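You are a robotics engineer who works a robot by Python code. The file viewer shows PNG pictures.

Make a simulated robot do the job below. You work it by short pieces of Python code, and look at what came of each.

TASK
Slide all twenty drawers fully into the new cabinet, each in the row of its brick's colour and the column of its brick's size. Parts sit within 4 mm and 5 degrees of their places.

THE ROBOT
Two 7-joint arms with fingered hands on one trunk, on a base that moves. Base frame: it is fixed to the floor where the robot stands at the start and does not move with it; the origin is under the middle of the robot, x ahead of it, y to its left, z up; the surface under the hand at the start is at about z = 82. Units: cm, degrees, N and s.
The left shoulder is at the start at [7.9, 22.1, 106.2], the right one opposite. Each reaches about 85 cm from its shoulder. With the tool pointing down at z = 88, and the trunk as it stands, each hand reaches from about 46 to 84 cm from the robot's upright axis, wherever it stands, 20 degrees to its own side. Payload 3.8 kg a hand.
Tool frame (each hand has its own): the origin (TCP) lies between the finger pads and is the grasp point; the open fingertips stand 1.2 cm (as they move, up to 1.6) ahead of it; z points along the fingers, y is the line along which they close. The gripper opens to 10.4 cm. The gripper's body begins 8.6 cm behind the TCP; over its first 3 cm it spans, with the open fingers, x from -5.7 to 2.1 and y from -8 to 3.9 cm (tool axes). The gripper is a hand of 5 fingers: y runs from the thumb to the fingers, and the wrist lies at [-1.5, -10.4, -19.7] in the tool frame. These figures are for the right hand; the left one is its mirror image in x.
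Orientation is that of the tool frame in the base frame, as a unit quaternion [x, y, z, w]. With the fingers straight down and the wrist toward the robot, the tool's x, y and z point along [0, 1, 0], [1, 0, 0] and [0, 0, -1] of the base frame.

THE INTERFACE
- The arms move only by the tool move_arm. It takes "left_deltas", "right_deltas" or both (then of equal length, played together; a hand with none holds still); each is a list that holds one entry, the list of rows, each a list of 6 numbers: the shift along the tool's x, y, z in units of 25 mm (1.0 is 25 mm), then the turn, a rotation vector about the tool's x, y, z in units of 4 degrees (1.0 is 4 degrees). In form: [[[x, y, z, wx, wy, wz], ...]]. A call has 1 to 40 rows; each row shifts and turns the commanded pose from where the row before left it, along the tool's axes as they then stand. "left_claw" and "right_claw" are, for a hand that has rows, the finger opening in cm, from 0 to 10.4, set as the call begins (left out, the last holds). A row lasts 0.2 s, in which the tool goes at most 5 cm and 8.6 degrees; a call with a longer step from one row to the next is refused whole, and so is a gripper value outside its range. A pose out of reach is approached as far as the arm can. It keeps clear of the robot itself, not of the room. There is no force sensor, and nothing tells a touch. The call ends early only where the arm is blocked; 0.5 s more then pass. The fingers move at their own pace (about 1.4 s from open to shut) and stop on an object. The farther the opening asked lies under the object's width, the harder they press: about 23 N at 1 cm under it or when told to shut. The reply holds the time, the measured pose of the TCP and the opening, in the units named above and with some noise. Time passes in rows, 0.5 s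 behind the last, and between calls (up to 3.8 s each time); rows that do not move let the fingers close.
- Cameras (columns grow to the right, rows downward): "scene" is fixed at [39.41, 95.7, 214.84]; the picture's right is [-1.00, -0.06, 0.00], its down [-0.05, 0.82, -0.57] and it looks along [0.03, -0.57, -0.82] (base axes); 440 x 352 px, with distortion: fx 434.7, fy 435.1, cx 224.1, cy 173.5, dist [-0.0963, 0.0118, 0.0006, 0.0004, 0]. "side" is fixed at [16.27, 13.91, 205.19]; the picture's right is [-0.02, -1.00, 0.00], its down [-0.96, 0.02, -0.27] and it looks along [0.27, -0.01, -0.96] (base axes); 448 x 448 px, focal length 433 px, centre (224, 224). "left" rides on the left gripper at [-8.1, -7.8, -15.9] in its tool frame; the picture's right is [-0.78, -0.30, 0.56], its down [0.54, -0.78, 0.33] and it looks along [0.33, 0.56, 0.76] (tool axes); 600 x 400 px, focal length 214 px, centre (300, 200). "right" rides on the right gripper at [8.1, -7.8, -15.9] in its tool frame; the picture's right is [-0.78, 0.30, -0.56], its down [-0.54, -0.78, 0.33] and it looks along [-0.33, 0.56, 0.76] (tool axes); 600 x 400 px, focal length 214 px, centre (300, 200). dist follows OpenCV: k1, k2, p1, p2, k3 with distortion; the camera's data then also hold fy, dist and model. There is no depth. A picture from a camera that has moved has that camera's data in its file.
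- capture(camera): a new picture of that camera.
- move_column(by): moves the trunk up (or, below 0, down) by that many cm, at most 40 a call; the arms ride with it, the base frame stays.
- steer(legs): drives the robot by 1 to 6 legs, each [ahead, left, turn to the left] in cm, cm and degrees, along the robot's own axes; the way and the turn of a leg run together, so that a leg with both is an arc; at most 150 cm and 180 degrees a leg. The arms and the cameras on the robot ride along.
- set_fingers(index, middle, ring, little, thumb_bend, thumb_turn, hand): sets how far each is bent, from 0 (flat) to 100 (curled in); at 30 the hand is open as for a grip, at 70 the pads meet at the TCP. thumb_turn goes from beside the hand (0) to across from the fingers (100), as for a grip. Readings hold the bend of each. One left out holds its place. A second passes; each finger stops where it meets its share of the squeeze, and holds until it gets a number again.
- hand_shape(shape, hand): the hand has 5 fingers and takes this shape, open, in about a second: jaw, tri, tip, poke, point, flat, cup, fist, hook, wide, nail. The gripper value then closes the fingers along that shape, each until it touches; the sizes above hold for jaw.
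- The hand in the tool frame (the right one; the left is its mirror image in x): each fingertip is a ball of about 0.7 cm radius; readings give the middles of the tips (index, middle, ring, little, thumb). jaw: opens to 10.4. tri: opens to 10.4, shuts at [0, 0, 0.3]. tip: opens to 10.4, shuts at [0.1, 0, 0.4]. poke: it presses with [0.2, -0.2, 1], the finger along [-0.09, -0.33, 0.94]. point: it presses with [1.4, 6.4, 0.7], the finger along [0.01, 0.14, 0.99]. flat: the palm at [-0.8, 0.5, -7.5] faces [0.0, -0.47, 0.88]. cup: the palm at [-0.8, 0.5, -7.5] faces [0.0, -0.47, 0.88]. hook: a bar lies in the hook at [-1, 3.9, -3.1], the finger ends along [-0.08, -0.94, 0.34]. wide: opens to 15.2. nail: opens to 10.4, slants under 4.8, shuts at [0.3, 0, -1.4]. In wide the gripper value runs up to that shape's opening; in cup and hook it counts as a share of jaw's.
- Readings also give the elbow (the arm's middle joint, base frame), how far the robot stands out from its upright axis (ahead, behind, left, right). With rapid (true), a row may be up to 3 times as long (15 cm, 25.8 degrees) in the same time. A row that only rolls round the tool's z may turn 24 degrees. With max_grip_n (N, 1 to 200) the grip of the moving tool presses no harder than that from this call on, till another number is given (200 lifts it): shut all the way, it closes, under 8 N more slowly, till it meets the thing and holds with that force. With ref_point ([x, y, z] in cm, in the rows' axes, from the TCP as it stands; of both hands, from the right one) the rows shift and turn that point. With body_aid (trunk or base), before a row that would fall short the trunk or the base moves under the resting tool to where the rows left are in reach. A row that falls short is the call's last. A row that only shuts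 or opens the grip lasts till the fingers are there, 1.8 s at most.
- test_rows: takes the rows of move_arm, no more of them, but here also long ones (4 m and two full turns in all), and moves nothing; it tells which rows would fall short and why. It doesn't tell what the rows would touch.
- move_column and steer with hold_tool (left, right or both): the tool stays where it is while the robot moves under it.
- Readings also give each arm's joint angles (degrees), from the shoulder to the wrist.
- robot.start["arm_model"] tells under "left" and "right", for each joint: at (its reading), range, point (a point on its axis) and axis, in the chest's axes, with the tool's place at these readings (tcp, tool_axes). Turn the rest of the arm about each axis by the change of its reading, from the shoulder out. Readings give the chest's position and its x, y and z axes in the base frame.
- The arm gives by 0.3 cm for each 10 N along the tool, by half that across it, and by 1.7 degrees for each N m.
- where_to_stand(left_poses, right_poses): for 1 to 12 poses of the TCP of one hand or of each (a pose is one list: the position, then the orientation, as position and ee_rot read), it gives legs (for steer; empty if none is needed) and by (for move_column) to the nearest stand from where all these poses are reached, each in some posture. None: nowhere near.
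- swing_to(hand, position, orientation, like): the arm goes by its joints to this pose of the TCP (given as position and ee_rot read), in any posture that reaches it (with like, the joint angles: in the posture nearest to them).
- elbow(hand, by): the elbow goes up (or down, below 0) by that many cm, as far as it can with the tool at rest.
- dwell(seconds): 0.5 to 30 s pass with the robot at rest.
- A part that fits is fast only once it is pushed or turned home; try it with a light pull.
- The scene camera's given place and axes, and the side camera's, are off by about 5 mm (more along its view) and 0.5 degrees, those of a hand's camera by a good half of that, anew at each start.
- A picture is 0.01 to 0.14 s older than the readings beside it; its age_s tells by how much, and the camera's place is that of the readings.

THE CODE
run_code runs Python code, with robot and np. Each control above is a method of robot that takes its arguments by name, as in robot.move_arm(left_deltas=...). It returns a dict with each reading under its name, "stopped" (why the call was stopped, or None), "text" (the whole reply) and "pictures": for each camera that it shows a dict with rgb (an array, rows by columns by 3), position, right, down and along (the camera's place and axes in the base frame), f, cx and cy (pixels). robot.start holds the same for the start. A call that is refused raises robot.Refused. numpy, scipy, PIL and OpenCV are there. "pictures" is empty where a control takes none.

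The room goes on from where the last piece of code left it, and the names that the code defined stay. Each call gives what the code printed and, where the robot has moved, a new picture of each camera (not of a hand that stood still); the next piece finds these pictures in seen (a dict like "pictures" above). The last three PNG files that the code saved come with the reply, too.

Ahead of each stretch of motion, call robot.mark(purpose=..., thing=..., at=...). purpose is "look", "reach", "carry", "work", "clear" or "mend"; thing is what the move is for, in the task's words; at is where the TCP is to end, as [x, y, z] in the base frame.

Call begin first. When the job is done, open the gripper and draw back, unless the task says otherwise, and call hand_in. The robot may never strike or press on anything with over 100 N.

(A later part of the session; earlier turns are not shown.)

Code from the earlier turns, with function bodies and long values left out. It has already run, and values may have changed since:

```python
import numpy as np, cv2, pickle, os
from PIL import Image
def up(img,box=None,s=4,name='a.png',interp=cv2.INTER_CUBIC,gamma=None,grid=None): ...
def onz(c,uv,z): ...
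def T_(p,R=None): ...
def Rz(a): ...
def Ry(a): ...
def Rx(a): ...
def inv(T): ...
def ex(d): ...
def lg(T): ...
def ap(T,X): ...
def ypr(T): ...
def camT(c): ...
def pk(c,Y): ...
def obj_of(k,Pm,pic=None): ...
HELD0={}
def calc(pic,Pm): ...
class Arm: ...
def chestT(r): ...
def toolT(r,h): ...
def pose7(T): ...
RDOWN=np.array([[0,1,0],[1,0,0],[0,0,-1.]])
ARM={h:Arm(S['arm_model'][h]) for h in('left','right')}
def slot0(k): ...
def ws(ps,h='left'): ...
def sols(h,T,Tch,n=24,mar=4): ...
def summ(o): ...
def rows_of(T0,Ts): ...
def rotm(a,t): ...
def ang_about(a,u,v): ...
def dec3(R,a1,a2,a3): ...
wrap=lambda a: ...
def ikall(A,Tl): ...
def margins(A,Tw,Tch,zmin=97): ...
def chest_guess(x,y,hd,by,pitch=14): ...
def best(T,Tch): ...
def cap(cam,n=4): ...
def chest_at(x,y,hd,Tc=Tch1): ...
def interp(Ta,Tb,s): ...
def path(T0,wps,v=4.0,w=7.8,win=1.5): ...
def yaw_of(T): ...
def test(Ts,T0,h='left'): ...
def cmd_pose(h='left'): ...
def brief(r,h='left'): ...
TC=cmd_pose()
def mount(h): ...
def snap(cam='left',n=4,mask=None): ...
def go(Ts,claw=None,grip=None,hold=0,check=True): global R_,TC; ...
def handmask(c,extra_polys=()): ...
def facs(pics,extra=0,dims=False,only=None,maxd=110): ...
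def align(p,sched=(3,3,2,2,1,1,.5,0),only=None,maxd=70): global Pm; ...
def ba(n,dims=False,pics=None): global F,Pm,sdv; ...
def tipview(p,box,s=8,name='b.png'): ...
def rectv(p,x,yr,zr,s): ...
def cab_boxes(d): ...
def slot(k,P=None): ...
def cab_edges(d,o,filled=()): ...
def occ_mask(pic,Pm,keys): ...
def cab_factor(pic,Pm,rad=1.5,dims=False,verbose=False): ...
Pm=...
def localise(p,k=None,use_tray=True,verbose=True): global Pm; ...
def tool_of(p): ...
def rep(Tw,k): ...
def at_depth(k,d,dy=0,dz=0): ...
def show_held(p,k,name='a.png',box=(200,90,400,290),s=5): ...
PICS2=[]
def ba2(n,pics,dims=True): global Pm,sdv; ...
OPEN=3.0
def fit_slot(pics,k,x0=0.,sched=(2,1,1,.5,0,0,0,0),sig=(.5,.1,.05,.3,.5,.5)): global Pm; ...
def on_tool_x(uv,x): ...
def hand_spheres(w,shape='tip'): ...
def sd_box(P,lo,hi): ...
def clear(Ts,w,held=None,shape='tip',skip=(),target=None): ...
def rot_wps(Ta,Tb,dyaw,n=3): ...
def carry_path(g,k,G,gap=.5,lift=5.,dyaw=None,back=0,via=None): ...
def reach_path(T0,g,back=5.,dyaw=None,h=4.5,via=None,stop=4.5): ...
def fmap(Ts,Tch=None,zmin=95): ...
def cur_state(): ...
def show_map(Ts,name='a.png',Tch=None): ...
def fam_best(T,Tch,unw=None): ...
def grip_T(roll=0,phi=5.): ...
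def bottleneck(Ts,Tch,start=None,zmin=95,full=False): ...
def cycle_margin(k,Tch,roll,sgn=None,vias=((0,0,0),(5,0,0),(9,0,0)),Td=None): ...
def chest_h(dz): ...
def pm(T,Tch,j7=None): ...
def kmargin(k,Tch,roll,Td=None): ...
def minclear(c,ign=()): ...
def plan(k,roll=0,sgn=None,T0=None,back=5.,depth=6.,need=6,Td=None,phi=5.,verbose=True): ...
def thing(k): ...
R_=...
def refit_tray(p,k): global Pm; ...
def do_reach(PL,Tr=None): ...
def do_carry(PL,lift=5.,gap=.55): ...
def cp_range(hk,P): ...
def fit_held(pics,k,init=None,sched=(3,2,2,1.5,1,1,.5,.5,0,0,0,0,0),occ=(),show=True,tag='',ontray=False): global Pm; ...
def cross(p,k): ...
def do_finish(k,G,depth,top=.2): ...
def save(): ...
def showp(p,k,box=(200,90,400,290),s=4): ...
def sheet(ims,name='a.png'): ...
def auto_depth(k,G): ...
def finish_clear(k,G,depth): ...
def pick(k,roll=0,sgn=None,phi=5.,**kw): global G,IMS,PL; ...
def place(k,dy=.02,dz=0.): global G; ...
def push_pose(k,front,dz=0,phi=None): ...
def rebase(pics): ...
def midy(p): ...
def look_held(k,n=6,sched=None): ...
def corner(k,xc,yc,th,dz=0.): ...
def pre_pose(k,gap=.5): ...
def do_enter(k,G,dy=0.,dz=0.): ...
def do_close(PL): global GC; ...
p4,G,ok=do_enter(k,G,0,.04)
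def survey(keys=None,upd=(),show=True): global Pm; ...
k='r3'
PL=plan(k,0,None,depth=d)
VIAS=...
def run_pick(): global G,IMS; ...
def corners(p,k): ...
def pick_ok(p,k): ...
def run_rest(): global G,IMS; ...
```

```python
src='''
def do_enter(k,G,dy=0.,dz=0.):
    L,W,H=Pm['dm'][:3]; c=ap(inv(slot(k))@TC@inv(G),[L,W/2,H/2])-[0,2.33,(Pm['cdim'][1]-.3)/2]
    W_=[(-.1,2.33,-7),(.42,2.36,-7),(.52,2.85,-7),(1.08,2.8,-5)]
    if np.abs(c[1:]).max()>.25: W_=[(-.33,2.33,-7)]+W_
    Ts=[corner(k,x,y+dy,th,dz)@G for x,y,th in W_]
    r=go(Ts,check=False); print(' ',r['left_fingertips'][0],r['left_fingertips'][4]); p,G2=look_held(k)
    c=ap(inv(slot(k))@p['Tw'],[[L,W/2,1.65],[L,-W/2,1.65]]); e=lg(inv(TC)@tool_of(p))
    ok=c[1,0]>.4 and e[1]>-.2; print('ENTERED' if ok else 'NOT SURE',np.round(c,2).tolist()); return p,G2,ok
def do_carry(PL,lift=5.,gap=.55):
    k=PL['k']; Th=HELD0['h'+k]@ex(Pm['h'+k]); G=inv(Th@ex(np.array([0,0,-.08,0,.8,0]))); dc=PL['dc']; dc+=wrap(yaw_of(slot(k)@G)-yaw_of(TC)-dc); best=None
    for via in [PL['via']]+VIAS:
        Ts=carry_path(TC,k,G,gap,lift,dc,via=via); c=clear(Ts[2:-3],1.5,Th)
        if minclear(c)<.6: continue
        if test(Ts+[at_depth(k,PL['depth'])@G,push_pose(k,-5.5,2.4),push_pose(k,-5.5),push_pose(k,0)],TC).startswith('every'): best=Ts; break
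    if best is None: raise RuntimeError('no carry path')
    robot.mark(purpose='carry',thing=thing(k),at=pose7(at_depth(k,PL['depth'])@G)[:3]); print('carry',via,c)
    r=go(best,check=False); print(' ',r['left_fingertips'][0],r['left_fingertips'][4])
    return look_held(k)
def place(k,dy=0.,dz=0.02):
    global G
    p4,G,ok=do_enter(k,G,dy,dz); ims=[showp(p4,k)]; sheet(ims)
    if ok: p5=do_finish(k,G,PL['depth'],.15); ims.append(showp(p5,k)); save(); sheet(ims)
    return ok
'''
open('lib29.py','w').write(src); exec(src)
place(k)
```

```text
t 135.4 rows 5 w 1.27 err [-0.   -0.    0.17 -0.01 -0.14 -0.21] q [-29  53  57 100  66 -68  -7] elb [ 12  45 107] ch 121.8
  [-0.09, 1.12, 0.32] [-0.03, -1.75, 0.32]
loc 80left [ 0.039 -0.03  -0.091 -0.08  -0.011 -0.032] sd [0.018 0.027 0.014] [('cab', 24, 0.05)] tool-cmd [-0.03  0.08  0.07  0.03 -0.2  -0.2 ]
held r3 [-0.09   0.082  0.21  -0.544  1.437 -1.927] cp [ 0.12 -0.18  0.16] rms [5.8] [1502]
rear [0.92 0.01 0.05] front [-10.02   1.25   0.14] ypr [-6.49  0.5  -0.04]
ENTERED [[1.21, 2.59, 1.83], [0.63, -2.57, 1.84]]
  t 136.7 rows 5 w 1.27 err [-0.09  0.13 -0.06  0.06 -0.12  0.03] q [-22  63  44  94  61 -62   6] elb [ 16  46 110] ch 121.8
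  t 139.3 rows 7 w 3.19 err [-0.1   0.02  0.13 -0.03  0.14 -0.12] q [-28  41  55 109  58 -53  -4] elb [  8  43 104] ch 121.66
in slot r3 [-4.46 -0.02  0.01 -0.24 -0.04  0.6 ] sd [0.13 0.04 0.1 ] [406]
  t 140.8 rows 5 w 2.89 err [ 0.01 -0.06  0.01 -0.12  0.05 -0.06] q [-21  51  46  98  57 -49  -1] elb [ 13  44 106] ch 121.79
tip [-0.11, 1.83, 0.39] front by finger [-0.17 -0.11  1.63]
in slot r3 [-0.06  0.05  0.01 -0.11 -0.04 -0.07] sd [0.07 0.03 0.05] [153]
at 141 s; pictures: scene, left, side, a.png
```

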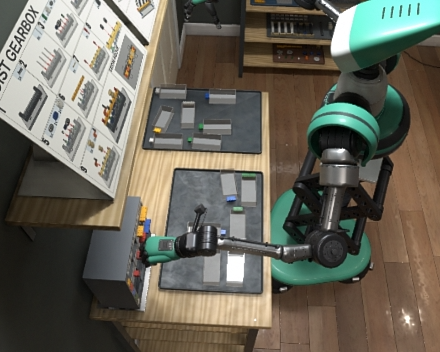

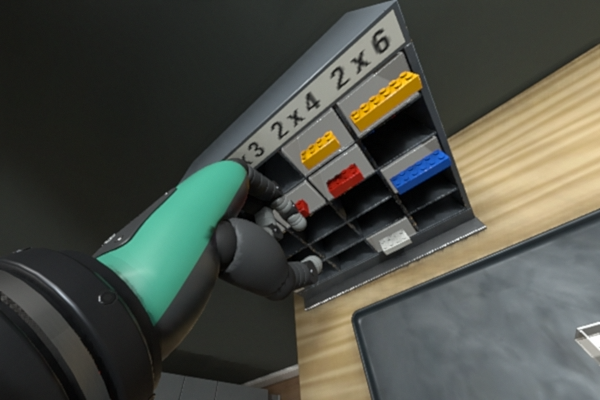

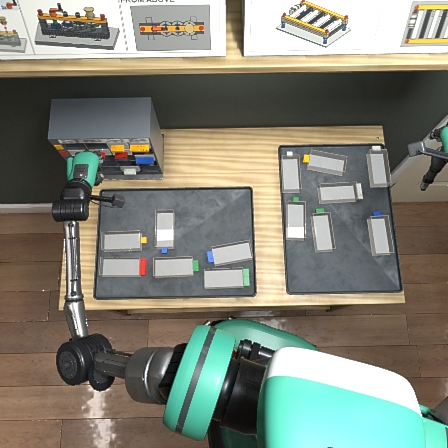

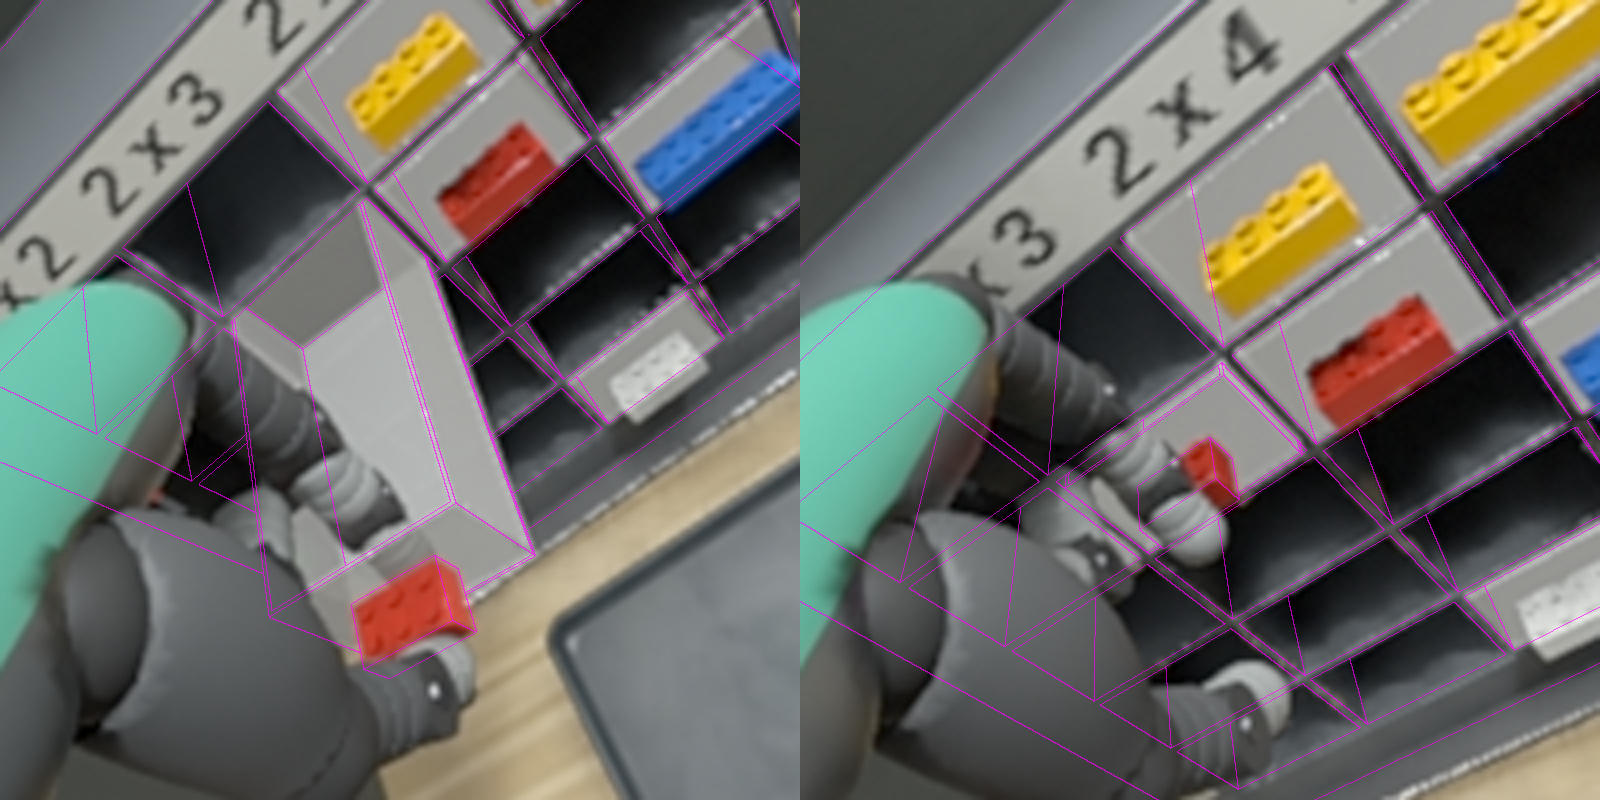

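```python
print(ARM['left'].rng, ARM['left'].d4[[0,-1]])
def rev_T(phi=5.,roll=0):
    """reversed pinch: thumb inside the front wall, index on the brick"""
    return T_([-.75,0,0],Rz(180))@T_([.75,0,0])@grip_T(roll,phi)
def body_T(side,tilt=0,lean=0,x=5.):
    return T_([x,0,2.6],Rz(90*side)@Rx(-tilt)@Ry(-lean)@RDOWN)
import itertools,time
t0=time.time()
REM=['g6','g4','b4','b2','y2','r6','w6','b3','g3','g2','y3']
rows=[]
for x,y,hd,dz in itertools.product((0,2),(-10,-15,-20,-25),(0,-10,-20,-30,-40),(0,-7,-14)):
    if hd<=-30 and x>0: x=-2
    Tch=chest_at(x,y,hd,chest_h(dz))
    m=[max(kmargin(k,Tch,r) for r in(-15,0,12)) for k in REM]
    w=[max(pm(obj_of(k,Pm)@rev_T(p),Tch,None) for p in(5,15)) for k in('w2','w3')]+[max(pm(obj_of(k,Pm)@body_T(1,0,l),Tch,None) for l in(0,15)) for k in('w2','w3')]
    rows.append(((x,y,hd,dz),np.round(m).astype(int),np.round(w).astype(int)))
print(time.time()-t0,REM)
rows.sort(key=lambda r:-np.sort(r[1])[:3].dot([1,.3,.1]))
for r in rows[:25]: print(*r)
```

```text
[[ -66.  170.]
 [ -23.  147.]
 [-147.  147.]
 [   2.  144.]
 [-164.  164.]
 [-115.  115.]
 [-172.  172.]] [62.278 22.164]
14.304880619049072 ['g6', 'g4', 'b4', 'b2', 'y2', 'r6', 'w6', 'b3', 'g3', 'g2', 'y3']
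(2, -20, -10, -7) [ 7 21 33 16 18 30  9 17 19 10 30] [45 24 41  8]
(-2, -15, -40, 0) [ 3 20 18 18 26 19  9 26 26 14 29] [61 34 47 19]
(0, -15, -40, 0) [ 2 14 18 17 23 18 12 25 25 17 27] [63 41 51 30]
(0, -20, -20, -7) [ 3 18 26 14 12 20  9 20 20 11 31] [47 40 42 24]
(0, -15, -20, -7) [ 2 14 22 14 29 19 10 14 21 13 27] [46 26 42 11]
(0, -15, -30, 0) [ 1 20 23 18 34 23  9 10 26 14 31] [57 22 44  1]
(-2, -15, -30, -7) [ 1 12 17 11 26 13  8 20 19 14 24] [46 39 42 26]
(2, -15, -20, -7) [ 0  8 19 12 28 18  8 22 21 16 24] [47 32 42 25]
(2, -15, -10, -14) [ 4  9 27  8 22 20  1 14 17 10 31] [38 20 35 22]
(0, -10, -20, -14) [ 3  4 13  5 21 13  1 15 18 11 24] [38 24 36 23]
(2, -20, -10, -14) [-1 12 27  8 15 22  8 17 15  9 29] [38 30 33 26]
(2, -20, -20, -7) [-3 12 23 13 22 18 10 23 22 14 27] [46 41 42 33]
(0, -20, -10, -14) [ 5 17 30 12 -1 24  9 14 14  6 29] [37 28 32 22]
(-2, -10, -40, -7) [-1  3 13 10 15  9  7 15 16 16 19] [48 42 44 34]
(2, -20, -20, 0) [ 6 26 26 14 21 28  8 13 24 -2 26] [54 26 38 -5]
(-2, -15, -40, -7) [-3  8 12 10 14 11  9 17 18 16 22] [49 44 42 38]
(0, -15, -20, -14) [-2  6 15  5 22 14  8 18 18 11 28] [35 35 34 27]
(0, -15, -10, -14) [ 7 15 30 12 24 22 -2  4 15  6 29] [39 16 34  5]
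(0, -10, -30, -7) [-2  3 16 11 23 12  9 16 18 17 19] [46 30 43 25]
(2, -20, 0, -14) [10 16 32 19  4 28 -2  7 12  3 28] [38 12 32 -3]
(0, -10, -40, 0) [-4 10 18 16 24 15  6 19 24 20 26] [59 26 51 19]
(-2, -10, -30, -14) [-3  2  8  5 17  6  7  9 10 12 17] [35 35 36 26]
(0, -15, -30, -7) [-5  7 15 11 23 11  9 18 19 16 22] [46 41 43 33]
(2, -10, -20, -14) [-1 -2  9  4 19  9  3 12 15 13 21] [38 27 37 27]
(-2, -10, -30, -7) [ 0  9 16 12 24 15 -4  9 17 15 20] [47 21 42 11]
at 141 s; pictures: none, as the robot has not moved
```

```python
rows=[];t0=time.time()
for x,y,hd,dz in itertools.product((-3,-1.5,0),(-14,-17,-20,-23),(-25,-30,-35,-40,-45),(0,3)):
    Tch=chest_at(x,y,hd,chest_h(dz))
    mm=[[kmargin(k,Tch,r) for r in(-20,-10,0,10,20)] for k in REM]; m=np.max(mm,1)
    w=[max(pm(obj_of(k,Pm)@rev_T(p),Tch,None) for p in(5,15)) for k in('w2','w3')]+[max(pm(obj_of(k,Pm)@body_T(1,0,l),Tch,None) for l in(0,15)) for k in('w2','w3')]
    rows.append(((x,y,hd,dz),np.round(m).astype(int),np.array([-20,-10,0,10,20])[np.argmax(mm,1)],np.round(w).astype(int)))
print(time.time()-t0,REM)
rows.sort(key=lambda r:-np.sort(r[1])[:3].dot([1,.3,.1]))
for r in rows[:20]: print(*r)
```

```text
24.853997707366943 ['g6', 'g4', 'b4', 'b2', 'y2', 'r6', 'w6', 'b3', 'g3', 'g2', 'y3']
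(-3, -14, -45, 0) [ 8 22 18 17 26 18 12 25 26 10 30] [-20 -20 -10 -20 -20   0   0 -20 -10 -20 -10] [64 37 47 22]
(0, -17, -35, 0) [ 7 23 21 18 26 20 13 26 26 11 32] [-20 -20  20 -20 -20 -20   0 -20 -10 -20 -10] [60 38 49 24]
(-1.5, -14, -45, 0) [ 6 20 18 16 24 18 13 25 25 16 29] [-20 -20 -10 -10 -20   0   0 -10 -10 -10 -10] [64 42 50 30]
(-3, -14, -40, 0) [ 7 23 19 18 30 20  9 22 24 15 28] [-20 -20  20 -10 -20 -20  10 -20 -10 -10 -20] [60 27 43  8]
(0, -17, -30, 0) [ 7 25 23 19 29 23  8 24 25 13 31] [-20 -20  20 -20 -20 -20  10 -20 -10 -10 -20] [59 29 43 11]
(-1.5, -17, -30, 0) [ 9 26 24 19 25 24  9 14 23  7 32] [-20 -20  10 -20 -20 -20  10 -20 -10 -20 -20] [ 58  22  37 -50]
(-1.5, -14, -45, 3) [ 6 25 21 16 28 21 13 28 29  8 32] [-20 -20 -10 -10 -20   0   0 -20 -10 -20 -10] [67 35 48 22]
(0, -14, -40, 0) [ 4 18 18 17 26 18 13 25 25 19 28] [-20 -20 -10 -10 -20   0   0 -10   0 -10 -10] [61 39 51 29]
(-1.5, -14, -35, 0) [ 5 23 23 18 32 22  7 18 25 16 29] [-20 -20  20 -10 -20 -20  10 -20 -20 -10 -20] [59 23 44  3]
(-1.5, -14, -40, 3) [ 5 25 23 19 33 24  7 22 28 16 32] [-20 -20 -10 -10 -20 -20  10 -20 -10 -10 -20] [64 26 44  9]
(0, -14, -45, 3) [ 4 21 20 14 27 19 11 29 28 14 32] [-20 -20 -10 -10 -20   0   0 -10 -10 -20 -10] [66 40 53 30]
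(-1.5, -14, -40, 0) [ 5 22 18 18 28 18  6 24 25 17 29] [-20 -20   0 -10 -20   0  10 -20 -10 -10 -10] [61 33 49 20]
(0, -17, -30, 3) [ 6 28 24 18 28 28  6 14 26  7 33] [-20 -20 -10 -20 -20 -20  10 -20 -10 -20 -20] [ 61  21  38 -50]
(0, -14, -35, 0) [ 4 21 22 18 30 21  7 25 25 18 29] [-20 -20  20 -10 -20 -20  10 -20 -10 -10 -10] [59 29 49 17]
(0, -14, -45, 0) [ 3 16 18 14 22 18 10 24 25 20 28] [-20 -20 -10 -10 -20   0   0 -10   0 -10 -10] [63 46 51 37]
(0, -17, -25, 0) [ 8 26 26 20 31 26  4  8 23 12 32] [-20 -20  10 -20 -20 -20  20 -20 -10 -10 -20] [ 55  17  37 -50]
(-3, -14, -35, 0) [ 7 24 22 18 33 23  4  5 23 12 30] [-20 -20  20 -10 -20 -20  20 -20 -10 -10 -20] [ 58  14  37 -50]
(-1.5, -17, -35, 0) [ 9 24 20 15 22 22  7 27 25  3 30] [-20 -20 -10 -20 -20 -20  10 -20 -10 -20 -20] [60 33 43 14]
(0, -14, -40, 3) [ 3 23 22 18 31 22  4 29 29 19 33] [-20 -20 -10 -10 -20   0  10 -20 -10 -10 -10] [65 32 50 20]
(0, -14, -35, 3) [ 3 25 23 21 36 25  4 18 28 17 31] [-20 -20 -10 -10 -20 -20  10 -20 -10 -10 -20] [63 21 45  4]
at 141 s; pictures: none, as the robot has not moved
```

```python
ps=snap('side',4); pc=snap('scene',4)
def draw(c,box,s,polys,gamma=.7):
    im=up(c['rgb'],box,s,None,gamma=gamma).copy()
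    for P,col in polys:
        uv=(pk(c,ap(inv(camT(c)),np.array(P,float)))-box[:2])*s; cv2.polylines(im,[uv.astype(np.int32)],False,col,1,cv2.LINE_AA)
    return im
def foot(x,y,hd,z,a=22.4,b=25,r=12,back=35.9):
    P=[]
    for cx,cy,a0 in((a-r,b-r,0),(-back+r,b-r,90),(-back+r,-b+r,180),(a-r,-b+r,270)):
        P+=[(cx+r*np.cos(t),cy+r*np.sin(t),z) for t in np.radians(np.linspace(a0,a0+90,10))]
    return ap(T_([x,y,0],Rz(hd)),P+P[:1])
polys=[(foot(-.4,0,-19.7,8),(255,0,0)),(foot(-.4,0,-19.7,20),(255,255,0)),([(28.5,y,12) for y in np.linspace(-40,60,9)],(0,255,255))]
Image.fromarray(draw(calc(pc,Pm),np.array((230,130,400,352)),5,polys)).save('a.png'); Image.fromarray(draw(calc(ps,Pm),np.array((130,280,400,448)),4,polys)).save('b.png')
```

```text
at 141 s; pictures: a.png, b.png
```

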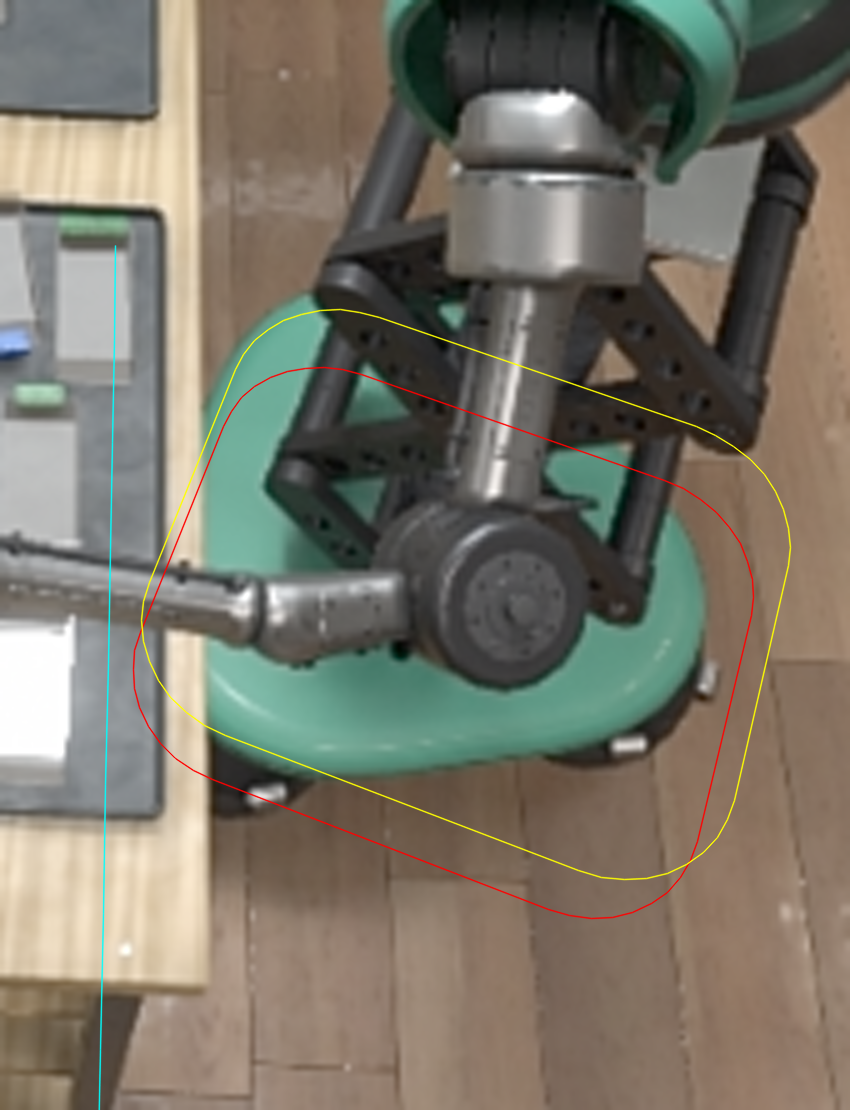

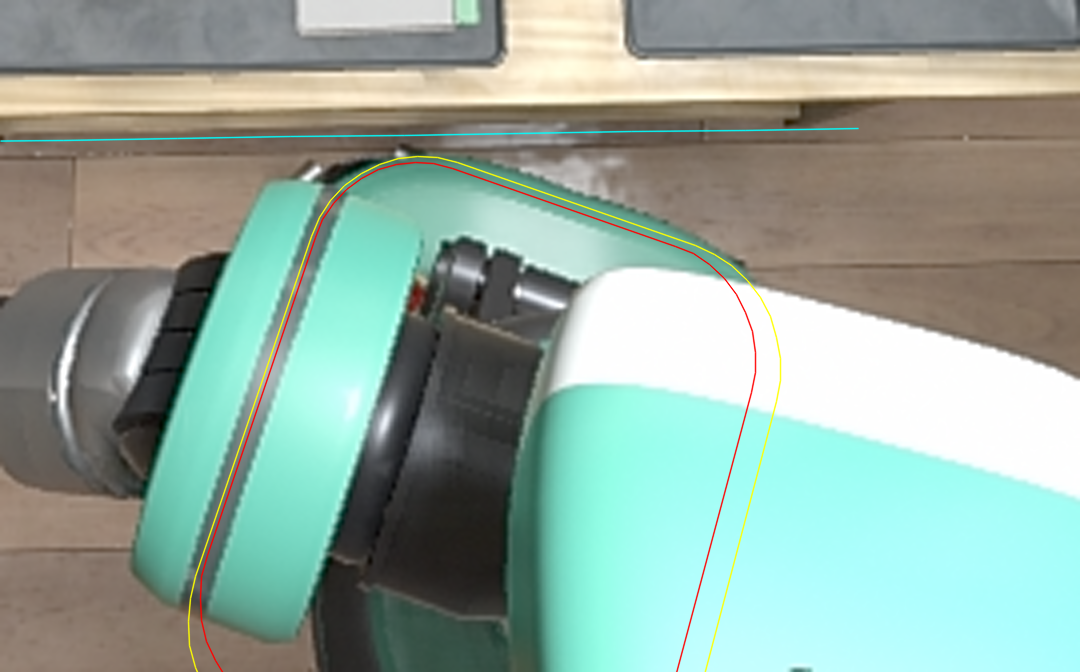

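```python
Tb=T_([-.4,0,0],Rz(-19.7))
for c,uv in [(ps,(230.5,317.5)),(ps,(206.5,322)),(ps,(217,319.3)),(ps,(240,318.3)),(pc,(283,289.5)),(pc,(275,293)),(pc,(355.6,279.5)),(pc,(372.5,266))]:
    for z in(5,8,15):
        X=onz(calc(c,Pm),np.array(uv,float),z); Y=ap(inv(Tb),X); print(c['cam'],uv,z,np.round(X[:2],1),'r %.1f a %.0f'%(np.hypot(*Y[:2]),np.degrees(np.arctan2(Y[1],Y[0]))),end=' | ')
    print()
for uv in[(260,312),(300,311),(328,310.5),(140,314.5)]:
    print(uv,[np.round(onz(calc(ps,Pm),np.array(uv,float),z)[:2],1).tolist() for z in(0,10,20,30,50)])
Image.fromarray(up(ps['c']['rgb'],(50,285,420,345),4,None,gamma=.55)).save('a.png'); Image.fromarray(up(pc['c']['rgb'],(120,290,320,352),6,None,gamma=.6)).save('b.png')
```

```text
side (230.5, 317.5) 5 [27.3 10.2] r 29.5 a 40 | side (230.5, 317.5) 8 [27.1 10.3] r 29.4 a 40 | side (230.5, 317.5) 15 [26.7 10.4] r 29.0 a 41 | 
side (206.5, 322) 5 [25.5 21.1] r 33.4 a 59 | side (206.5, 322) 8 [25.3 21. ] r 33.2 a 59 | side (206.5, 322) 15 [25.  20.7] r 32.8 a 59 | 
side (217, 319.3) 5 [26.6 16.3] r 31.6 a 51 | side (217, 319.3) 8 [26.4 16.3] r 31.4 a 51 | side (217, 319.3) 15 [26.1 16.2] r 31.0 a 51 | 
side (240, 318.3) 5 [26.9  5.9] r 27.9 a 32 | side (240, 318.3) 8 [26.7  6. ] r 27.8 a 32 | side (240, 318.3) 15 [26.3  6.3] r 27.5 a 33 | 
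scene (283, 289.5) 5 [12.3 20.5] r 24.1 a 78 | scene (283, 289.5) 8 [12.7 21.6] r 25.2 a 79 | scene (283, 289.5) 15 [13.5 24.1] r 27.8 a 80 | 
scene (275, 293) 5 [16.3 22.5] r 28.0 a 73 | scene (275, 293) 8 [16.6 23.6] r 29.1 a 74 | scene (275, 293) 15 [17.4 26. ] r 31.5 a 75 | 
scene (355.6, 279.5) 5 [-24.9  13.7] r 28.0 a 171 | scene (355.6, 279.5) 8 [-24.   14.8] r 27.8 a 167 | scene (355.6, 279.5) 15 [-21.8  17.6] r 27.7 a 160 | 
scene (372.5, 266) 5 [-34.6   6. ] r 34.7 a -170 | scene (372.5, 266) 8 [-33.5   7.2] r 33.9 a -173 | scene (372.5, 266) 15 [-31.1  10.2] r 32.3 a -179 | 
(260, 312) [[29.9, -3.7], [29.2, -2.9], [28.5, -2.0], [27.9, -1.2], [26.5, 0.5]]
(300, 311) [[30.1, -22.5], [29.4, -20.7], [28.7, -18.9], [28.0, -17.2], [26.7, -13.7]]
(328, 310.5) [[30.1, -35.6], [29.4, -33.2], [28.7, -30.8], [28.1, -28.4], [26.7, -23.6]]
(140, 314.5) [[29.6, 52.3], [28.9, 50.4], [28.3, 48.6], [27.6, 46.7], [26.3, 42.9]]
at 141 s; pictures: a.png, b.png
```

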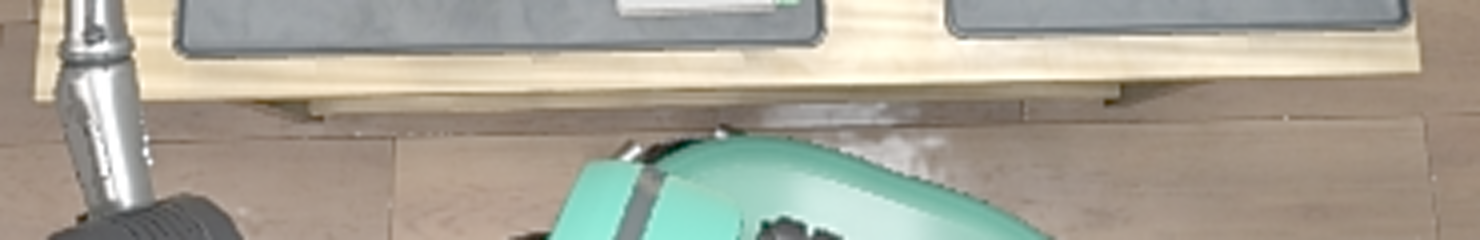

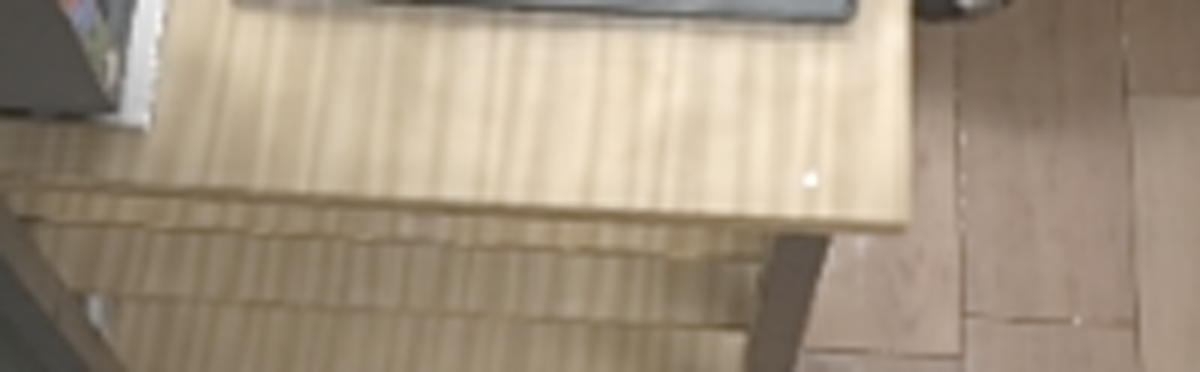

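```python
xmax=lambda hd: np.interp(-hd,[0,10,20,30,40,45,60],[3.9,1.6,-.2,-1.9,-4,-4.8,-6])
rows=[];t0=time.time()
for y,hd,dz in itertools.product((-11,-14,-17,-20,-23),(0,-10,-15,-20,-25,-30,-35,-40,-45,-50),(0,-4,-7,-10,-14)):
    x=round(float(xmax(hd)),1); Tch=chest_at(x,y,hd,chest_h(dz))
    if max(kmargin('g6',Tch,r) for r in(-20,-10))<2: continue
    mm=[[kmargin(k,Tch,r) for r in(-20,-10,0,10)] for k in REM]; m=np.max(mm,1)
    w=[max(pm(obj_of(k,Pm)@rev_T(p),Tch,None) for p in(5,15)) for k in('w2','w3')]+[max(pm(obj_of(k,Pm)@body_T(1,0,l),Tch,None) for l in(0,15)) for k in('w2','w3')]
    rows.append(((x,y,hd,dz),np.round(m).astype(int),np.array([-20,-10,0,10])[np.argmax(mm,1)],np.round(w).astype(int)))
print(time.time()-t0,REM)
rows.sort(key=lambda r:-np.sort(r[1])[:3].dot([1,.3,.1]))
for r in rows[:20]: print(*r)
```

```text
33.530489921569824 ['g6', 'g4', 'b4', 'b2', 'y2', 'r6', 'w6', 'b3', 'g3', 'g2', 'y3']
(-0.2, -17, -20, -7) [10 21 24 14 29 20 11 21 21 12 28] [-20 -20  10 -10 -20 -20  10 -20 -20 -10 -10] [47 32 42 16]
(-1.9, -17, -30, -4) [10 21 20 14 24 21 10 23 23 11 27] [-20 -20  10 -20 -20 -20   0 -20 -20 -20 -20] [52 36 45 19]
(-1.0, -17, -25, -4) [ 9 23 23 15 29 21 12 23 23 13 29] [-20 -20  10 -20 -20 -20  10 -20 -20 -10 -20] [50 29 43 10]
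(0.7, -20, -15, -7) [11 23 29 14 20 26 12 21 20  9 34] [-20 -20  10 -20 -20 -20  10 -20 -20 -20 -20] [46 32 41 15]
(-3.0, -14, -35, -4) [ 9 20 17 14 28 17 10 21 22 14 26] [-20 -20   0 -10 -20 -20  10 -20 -10 -10 -10] [53 32 45 17]
(-4.0, -14, -40, -4) [ 9 19 16 14 25 14  9 21 22 13 26] [-20 -20   0 -10 -20   0   0 -20 -10 -10 -10] [54 37 45 22]
(-4.0, -11, -40, -4) [ 8 18 17 14 25 14 11 19 20 15 24] [-20 -20  10   0 -20  10  10 -20 -10 -10 -10] [54 28 45 14]
(1.6, -20, -10, -10) [ 9 19 32 13 23 26  9 19 19 10 33] [-20 -20  10 -20 -20 -20  10 -20 -20 -10 -20] [42 27 38 19]
(-1.0, -14, -25, -7) [ 8 17 18 12 27 17 10 20 20 13 24] [-20 -20  10   0 -10 -20  10 -20 -10 -20 -10] [47 30 42 17]
(-4.8, -11, -45, -4) [ 8 17 16 14 21 14  8 19 20 14 23] [-20 -20  10 -10 -20  10  10 -20 -10 -10 -10] [55 35 46 21]
(-1.9, -14, -30, -4) [ 7 19 20 14 28 20 11 21 22 15 27] [-20 -20  10 -10 -10 -20  10 -20 -20 -10 -10] [51 26 44  9]
(0.7, -17, -15, -10) [ 8 18 26 10 27 22  9 20 20 12 33] [-20 -20  10 -20 -20 -20  10 -20 -20 -20 -20] [41 29 39 20]
(-0.2, -20, -20, -7) [ 8 23 26 13 15 20  9 22 20 10 29] [-20 -20  10 -20 -20 -20  10 -20 -20 -20 -20] [47 40 42 23]
(-4.0, -14, -40, 0) [ 8 23 20 18 28 21  9 15 24  9 29] [-20 -20   0 -20 -20 -20  10 -20 -10 -10 -20] [ 60  22  39 -50]
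(1.6, -20, -10, -7) [12 23 33 17 22 30  8 19 19  8 36] [-20 -20   0 -20 -20 -10  10 -20 -20 -20 -20] [45 24 39  2]
(-0.2, -14, -20, -10) [ 8 15 18 10 26 15  8 20 20 13 27] [-20 -20  10   0 -10 -20  10 -20 -20 -20 -10] [41 30 39 20]
(-5.2, -11, -50, 0) [ 7 22 19 17 25 18  9 23 25 15 26] [-20 -20   0 -10 -20  10  10 -20 -10 -10 -20] [64 28 43 10]
(-1.0, -17, -25, -7) [ 7 19 20 12 28 17 10 21 20 13 27] [-20 -20  10 -10 -20 -20  10 -20 -10 -10 -10] [46 39 42 24]
(-3.0, -11, -35, -7) [ 7 15 15 11 23 12  9 17 18 15 20] [-20 -20  10   0 -20 -20  10 -20   0 -20 -10] [46 32 43 22]
(0.7, -17, -15, -7) [ 9 23 28 14 28 25  7 18 20 11 32] [-20 -20  10 -10 -20 -20  10 -20 -20 -10 -20] [45 25 41  4]
at 141 s; pictures: none, as the robot has not moved
```

```python
Tb=T_([-7,0,.8])@TC
Tb=T_(Tb[:3,3],interp(TC,T_([0,0,0],Ry(-8)@RDOWN),1)[:3,:3])
Ts=path(TC,[Tb],v=3.5,win=1.2); print(clear([TC]+Ts,OPEN,skip=['inr3']))
robot.mark(purpose='clear',thing=thing('r3'),at=pose7(Tb)[:3])
go(Ts)
k='g6'; robot.mark(purpose='reach',thing=thing(k),at=pose7(obj_of(k,Pm)@grip_T(-15))[:3])
x,y,hd=R_['robot x, y, heading']; d=Rz(-hd)@np.array([-.6-x,-17-y,0]); print(d)
r=robot.steer(legs=[[float(d[0]),float(d[1]),0.]]); R_=r; print(r['stopped'],r['robot x, y, heading'],r['time_s'],r['left_position'],r['right_position'])
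if not r['stopped']:
    r=robot.move_column(by=-7); R_=r; print(r['text'])
TC=cmd_pose(); print(np.round(lg(inv(TC)@toolT(R_,'left')),2))
```

```text
{'cab': (1.22, 0, 2), 'iny4': (2.88, 0, 4), 'inr2': (2.9, 0, 10), 'inr4': (3.33, 0, 0)}
  t 142.1 rows 4 w 3.21 err [-0.07  0.01  0.07 -0.03 -0.08 -0.01] q [-29  49  57 106  60 -67   0] elb [ 11  45 107] ch 121.82
[  5.558 -16.088   0.   ]
None [0.01, -17.2, -19.7] 143.7 [54.5, 29.19, 98.98] [52.1, -46.78, 121.93]
time_s: 145.1
left_position: [54.68, 28.77, 92.18]
left_ee_rot: [0.707, 0.704, 0.051, 0.049]
left_width: 3.16
left_shape: tip
left_bend: [58.0, 93.0, 95.0, 96.0, 58.0, 100.0]
left_fingertips: [[-0.04, 2.24, 0.44], [0.83, -0.43, -4.76], [2.46, -0.68, -5.4], [3.64, -0.76, -6.22], [0.01, -2.31, 0.35]]
left_joint angles: [-13.7, 40.7, 58.4, 108.9, 54.7, -77.1, -7.5]
left_elbow: [13.34, 23.59, 94.45]
right_position: [52.0, -47.29, 114.94]
right_ee_rot: [0.818, 0.575, 0.001, 0.0]
right_width: 10.35
right_shape: jaw
right_bend: [30.0, 30.0, 30.0, 30.0, 30.0, 97.0]
right_fingertips: [[0.6, 5.81, 0.3], [-1.09, 5.97, 0.34], [-2.87, 5.91, 0.03], [-4.35, 5.64, -1.93], [-0.03, -5.94, 0.19]]
right_joint angles: [110.9, 33.0, -72.8, 86.2, -110.5, 91.7, -130.1]
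right_elbow: [16.64, -61.02, 120.84]
trunk travel left (down, up): [-21.9, 23.7]
robot x, y, heading: [0.02, -17.21, -19.8]
stands out: [67.1, 36.1, 67.8, 43.2]
chest position: [0.9, -17.44, 114.68]
chest axes: [[0.9316, -0.3328, -0.1462], [0.3365, 0.9417, 0.0001], [0.1377, -0.0493, 0.9893]]
[-0.12  0.14 -0.07 -0.14  0.25  0.21]
at 145 s; pictures: scene, right, left, side
```

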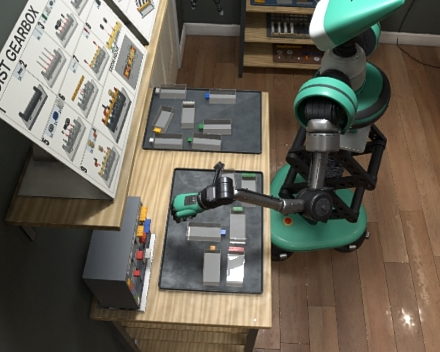

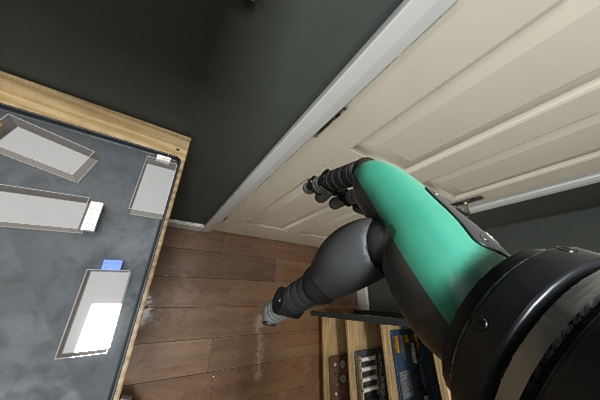

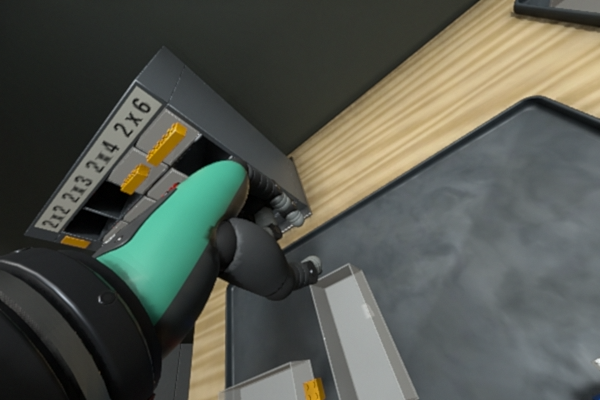

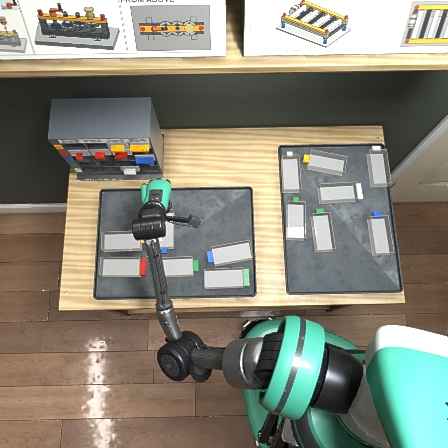

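```python
p=snap('left',4); p['mask']=handmask(p['c']); localise(p)
print([np.round(lg(inv(TC)@cmd_pose()),2) for _ in range(2)])
ps,out=survey(show=False)
s=ps[0]; box=np.array((225,255,270,302)); 
im=draw(calc(s,Pm),box,16,[([(x,y,Pm['zt'][0]+.8) for x in(28,42)],(255,0,0)) for y in(3,4,5,6)],gamma=.8); Image.fromarray(im).save('a.png')
k='g6'
for roll in(-20,-16,-12,-8):
    G0=grip_T(roll); d=auto_depth(k,G0); print(roll,d,round(kmargin(k,chestT(R_),roll)),finish_clear(k,G0,d))
```

```text
loc 85left [-0.089  0.197 -0.07   0.017  0.061  0.05 ] sd [0.007 0.015 0.011] [('cab', 25, 0.14)] tool-cmd [-0.21  0.11 -0.06 -0.18  0.2   0.23]
[array([0., 0., 0., 0., 0., 0.]), array([0., 0., 0., 0., 0., 0.])]
{'b4': [-0.0, 0.03, -0.06], 'g4': [0.0, 0.02, -0.22], 'b2': [-0.0, 0.04, 0.09], 'y2': [-0.02, -0.01, -0.03], 'r6': [-0.01, -0.01, -0.3], 'w2': [0.01, 0.0, 0.16], 'y3': [0.04, -0.04, -0.13], 'g2': [0.01, -0.02, -0.21], 'g3': [-0.0, 0.0, -0.02], 'b3': [0.01, -0.03, -0.15], 'w3': [0.05, -0.01, 0.06], 'w6': [0.02, -0.0, -0.01], 'g6': [0.01, -0.01, -0.02]}
-20 5.5 10 {'inb6': (0.2, 4, 3), 'iny6': (0.88, 0, 9), 'cab': (1.35, 4, 0), 'iny4': (2.28, 0, 9)}
-16 5.5 6 {'inb6': (0.2, 4, 3), 'iny6': (0.88, 0, 9), 'cab': (1.35, 4, 0), 'iny4': (1.79, 0, 9)}
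-12 5.5 2 {'inb6': (0.2, 4, 3), 'iny6': (0.88, 1, 7), 'cab': (1.35, 4, 0), 'iny4': (1.37, 0, 9)}
-8 5.5 -1 {'inb6': (0.2, 4, 3), 'iny6': (0.88, 1, 6), 'iny4': (1.06, 1, 9), 'inr4': (1.23, 0, 9)}
at 145 s; pictures: scene, side, a.png
```

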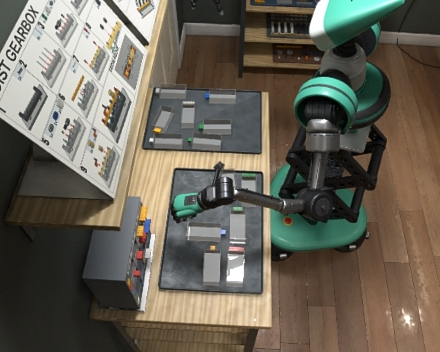

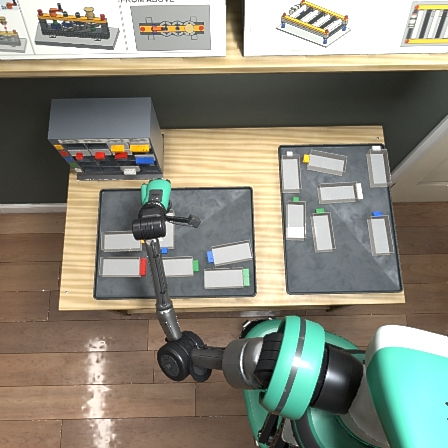

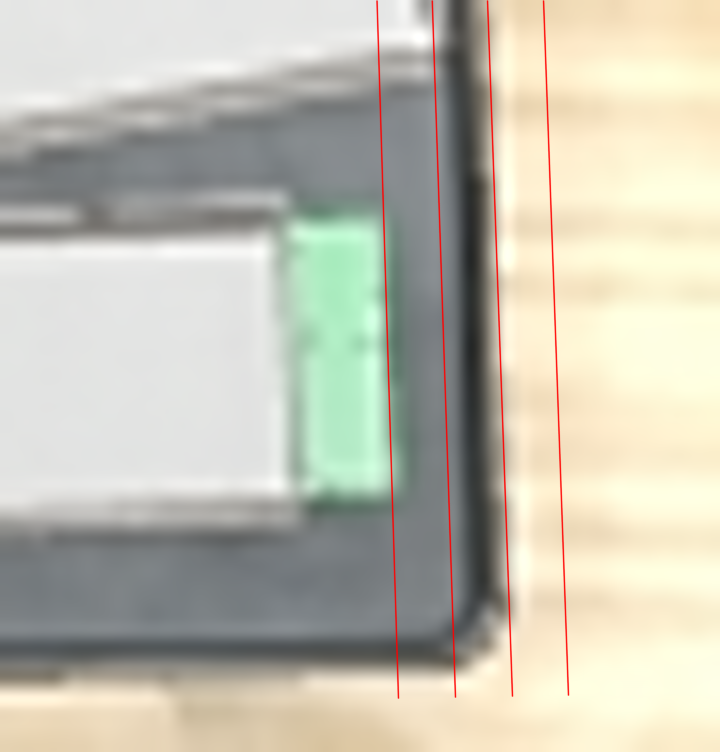

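```python
def kmargin2(k,Tch,G,Td=None):
    Td=obj_of(k,Pm) if Td is None else Td; h=ypr(Td)[3]
    j7=(-100,200) if abs(h)<30 else (0,200) if 60<h<120 else (-200,100) if -120<h<-60 else None
    return np.round([pm(Td@G,Tch,j7),pm(T_([0,0,5])@Td@G,Tch,j7),pm(pre_pose(k,2)@G,Tch,(-120,120)),pm(at_depth(k,6)@G,Tch,(-120,120)),pm(push_pose(k,-5),Tch,(-120,120)),pm(push_pose(k,0),Tch,(-120,120))])
for phi in(0,2,5,10):
    for roll in(-25,-20,-15):
        G0=grip_T(roll,phi); print(phi,roll,auto_depth(k,G0),kmargin2(k,chestT(R_),G0))
G0=grip_T(-20,2); d=auto_depth(k,G0)
PL=plan(k,-20,None,back=0,depth=d,phi=2)
if PL:
    print(np.round([np.r_[T[:3,3],yaw_of(T)] for T in PL['Tr']],1))
    v,qs=bottleneck([TC]+PL['Tr'],chestT(R_),cur_state(),full=True); print(np.round(qs).astype(int))
```

```text
0 -25 5.1 [17. 17. 25. 42. 23. 33.]
0 -20 5.1 [13. 11. 25. 42. 23. 33.]
0 -15 5.1 [ 8.  6. 25. 42. 23. 33.]
2 -25 5.3 [16. 17. 24. 41. 23. 33.]
2 -20 5.3 [12. 11. 24. 41. 23. 33.]
2 -15 5.3 [ 7.  6. 24. 41. 23. 33.]
5 -25 5.5 [15. 17. 22. 40. 23. 33.]
5 -20 5.5 [10. 12. 22. 39. 23. 33.]
5 -15 5.5 [ 5.  7. 23. 39. 23. 33.]
10 -25 5.9 [12. 15. 20. 37. 23. 33.]
10 -20 5.9 [ 7. 11. 20. 36. 23. 33.]
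10 -15 5.9 [ 2.  6. 20. 36. 23. 33.]
g6 roll -20 reach (12, 0, 0) 17 12 {'b4': (2.53, 10, 16), 'b2': (4.88, 0, 16), 'iny6': (5.93, 0, 9), 'inb6': (6.6, 0, 10)} 
   carry (3, 0, 0) 17 12 {'b4': (1.77, 0, 46), 'g4': (1.89, 0, 74), 'b2': (2.32, 3, 74), 'inb6': (2.76, 11, 73)} 
   at grip {'b4': (2.5, 1, 3), 'g2': (9.46, 1, 26), 'g4': (9.52, 1, 3), 'g3': (13.95, 1, 26)}
[[55.  28.3 92.   2.3]
 [56.1 26.7 91.8  8.9]
 [57.3 25.  91.6 16.1]
 [58.1 23.2 91.3 23.3]
 [57.6 21.5 91.1 30.5]
 [57.  19.8 90.8 37.8]
 [55.9 18.  90.6 45. ]
 [53.7 16.3 90.4 52.3]
 [51.1 14.6 90.1 59.5]
 [48.4 12.9 89.9 66.7]
 [45.  11.4 89.7 72.9]
 [41.4 10.  89.5 78.8]
 [37.8  8.6 89.3 84.6]
 [34.8  7.4 88.8 89.5]
 [34.   7.1 87.1 90.8]
 [34.   7.1 85.1 90.8]
 [34.   7.1 84.4 90.8]]
[[-13  41  58 109  55 -77  -8  32  -1]
 [-29  48  60 110  59 -67   4  48  12]
 [-44  57  62 113  55 -61  24  64  22]
 [-51  64  62 114  48 -63  42  72  15]
 [-50  70  58 115  42 -70  56  76  16]
 [-51  76  57 116  40 -78  67  80  15]
 [-51  81  54 117  41 -86  78  84  15]
 [-49  87  50 117  43 -93  88  88  17]
 [-10  99   5 119  54 -95 102 100  20]
 [-15 114   4 120  68 -91 117 116  24]
 [-18 129   1 122  83 -84 127 132  18]
 [-18 130   3 125  89 -87 134 132  17]
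 [-19 131   4 129  94 -89 142 132  16]
 [-19 131   5 132 100 -90 149 132  16]
 [-20 131   6 135 105 -89 155 132  13]
 [-24 131   7 135 104 -87 158 132  13]
 [-29 135   7 134 103 -82 159 136  12]
 [-31 134   8 133 102 -81 160 136  12]]
at 145 s; pictures: scene, side
```

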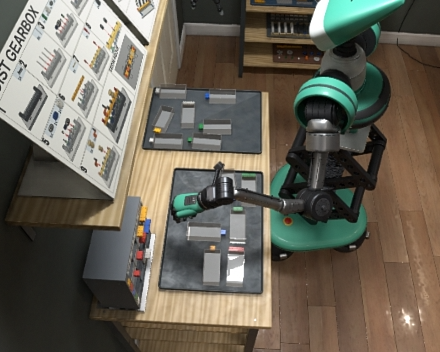

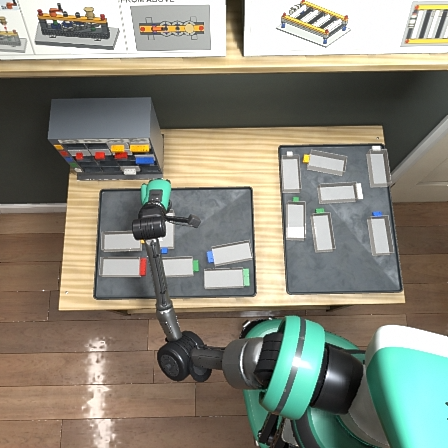

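```python
src='''
def do_reach(PL,Tr=None):
    k=PL['k']; robot.mark(purpose='reach',thing=thing(k),at=pose7(PL['g'])[:3])
    Tr=list(Tr or PL['Tr']); Tr=Tr[:-2]+[T_([0,0,PL.get('up',.06)])@T for T in Tr[-2:]]
    r=go(Tr,claw=PL.get('open',OPEN)); p=snap('left',4); p['mask']=handmask(p['c']); pres=p['present']; p['present']=[j for j in pres if j!=k]; localise(p); p['present']=pres
    d=refit_tray(p,k); tp=ap(inv(obj_of(k,Pm))@tool_of(p),p['tips'][[0,4]]); PICS2.append(p)
    print('refit',np.round(d,2),'index',np.round(tp[0],2),'thumb',np.round(tp[1],2),'tips',p['tips'][[0,4]].tolist()); return p
'''
open('lib30.py','w').write(src); exec(src)
PL['open']=2.6; PL['up']=.1
p1=do_reach(PL); sheet([showp(p1,k,s=5)])
```

```text
t 150.6 rows 17 w 2.32 err [-0.1  -0.15 -0.05  0.25 -0.21 -0.11] q [ 126   75 -140  134   87 -110  162] elb [ 30  25 116] ch 114.36
loc 88left [ 0.079 -0.046  0.101 -0.021 -0.032 -0.057] sd [0.01  0.015 0.023] [] tool-cmd [ 0.02 -0.22 -0.    0.3  -0.17 -0.12]
refit [ 0.02 -0.05  0.18] index [1.3  0.07 1.71] thumb [-2.77  0.02  1.81] tips [[0.02, 2.03, 0.51], [0.0, -2.03, 0.28]]
at 151 s; pictures: scene, left, side, a.png
```

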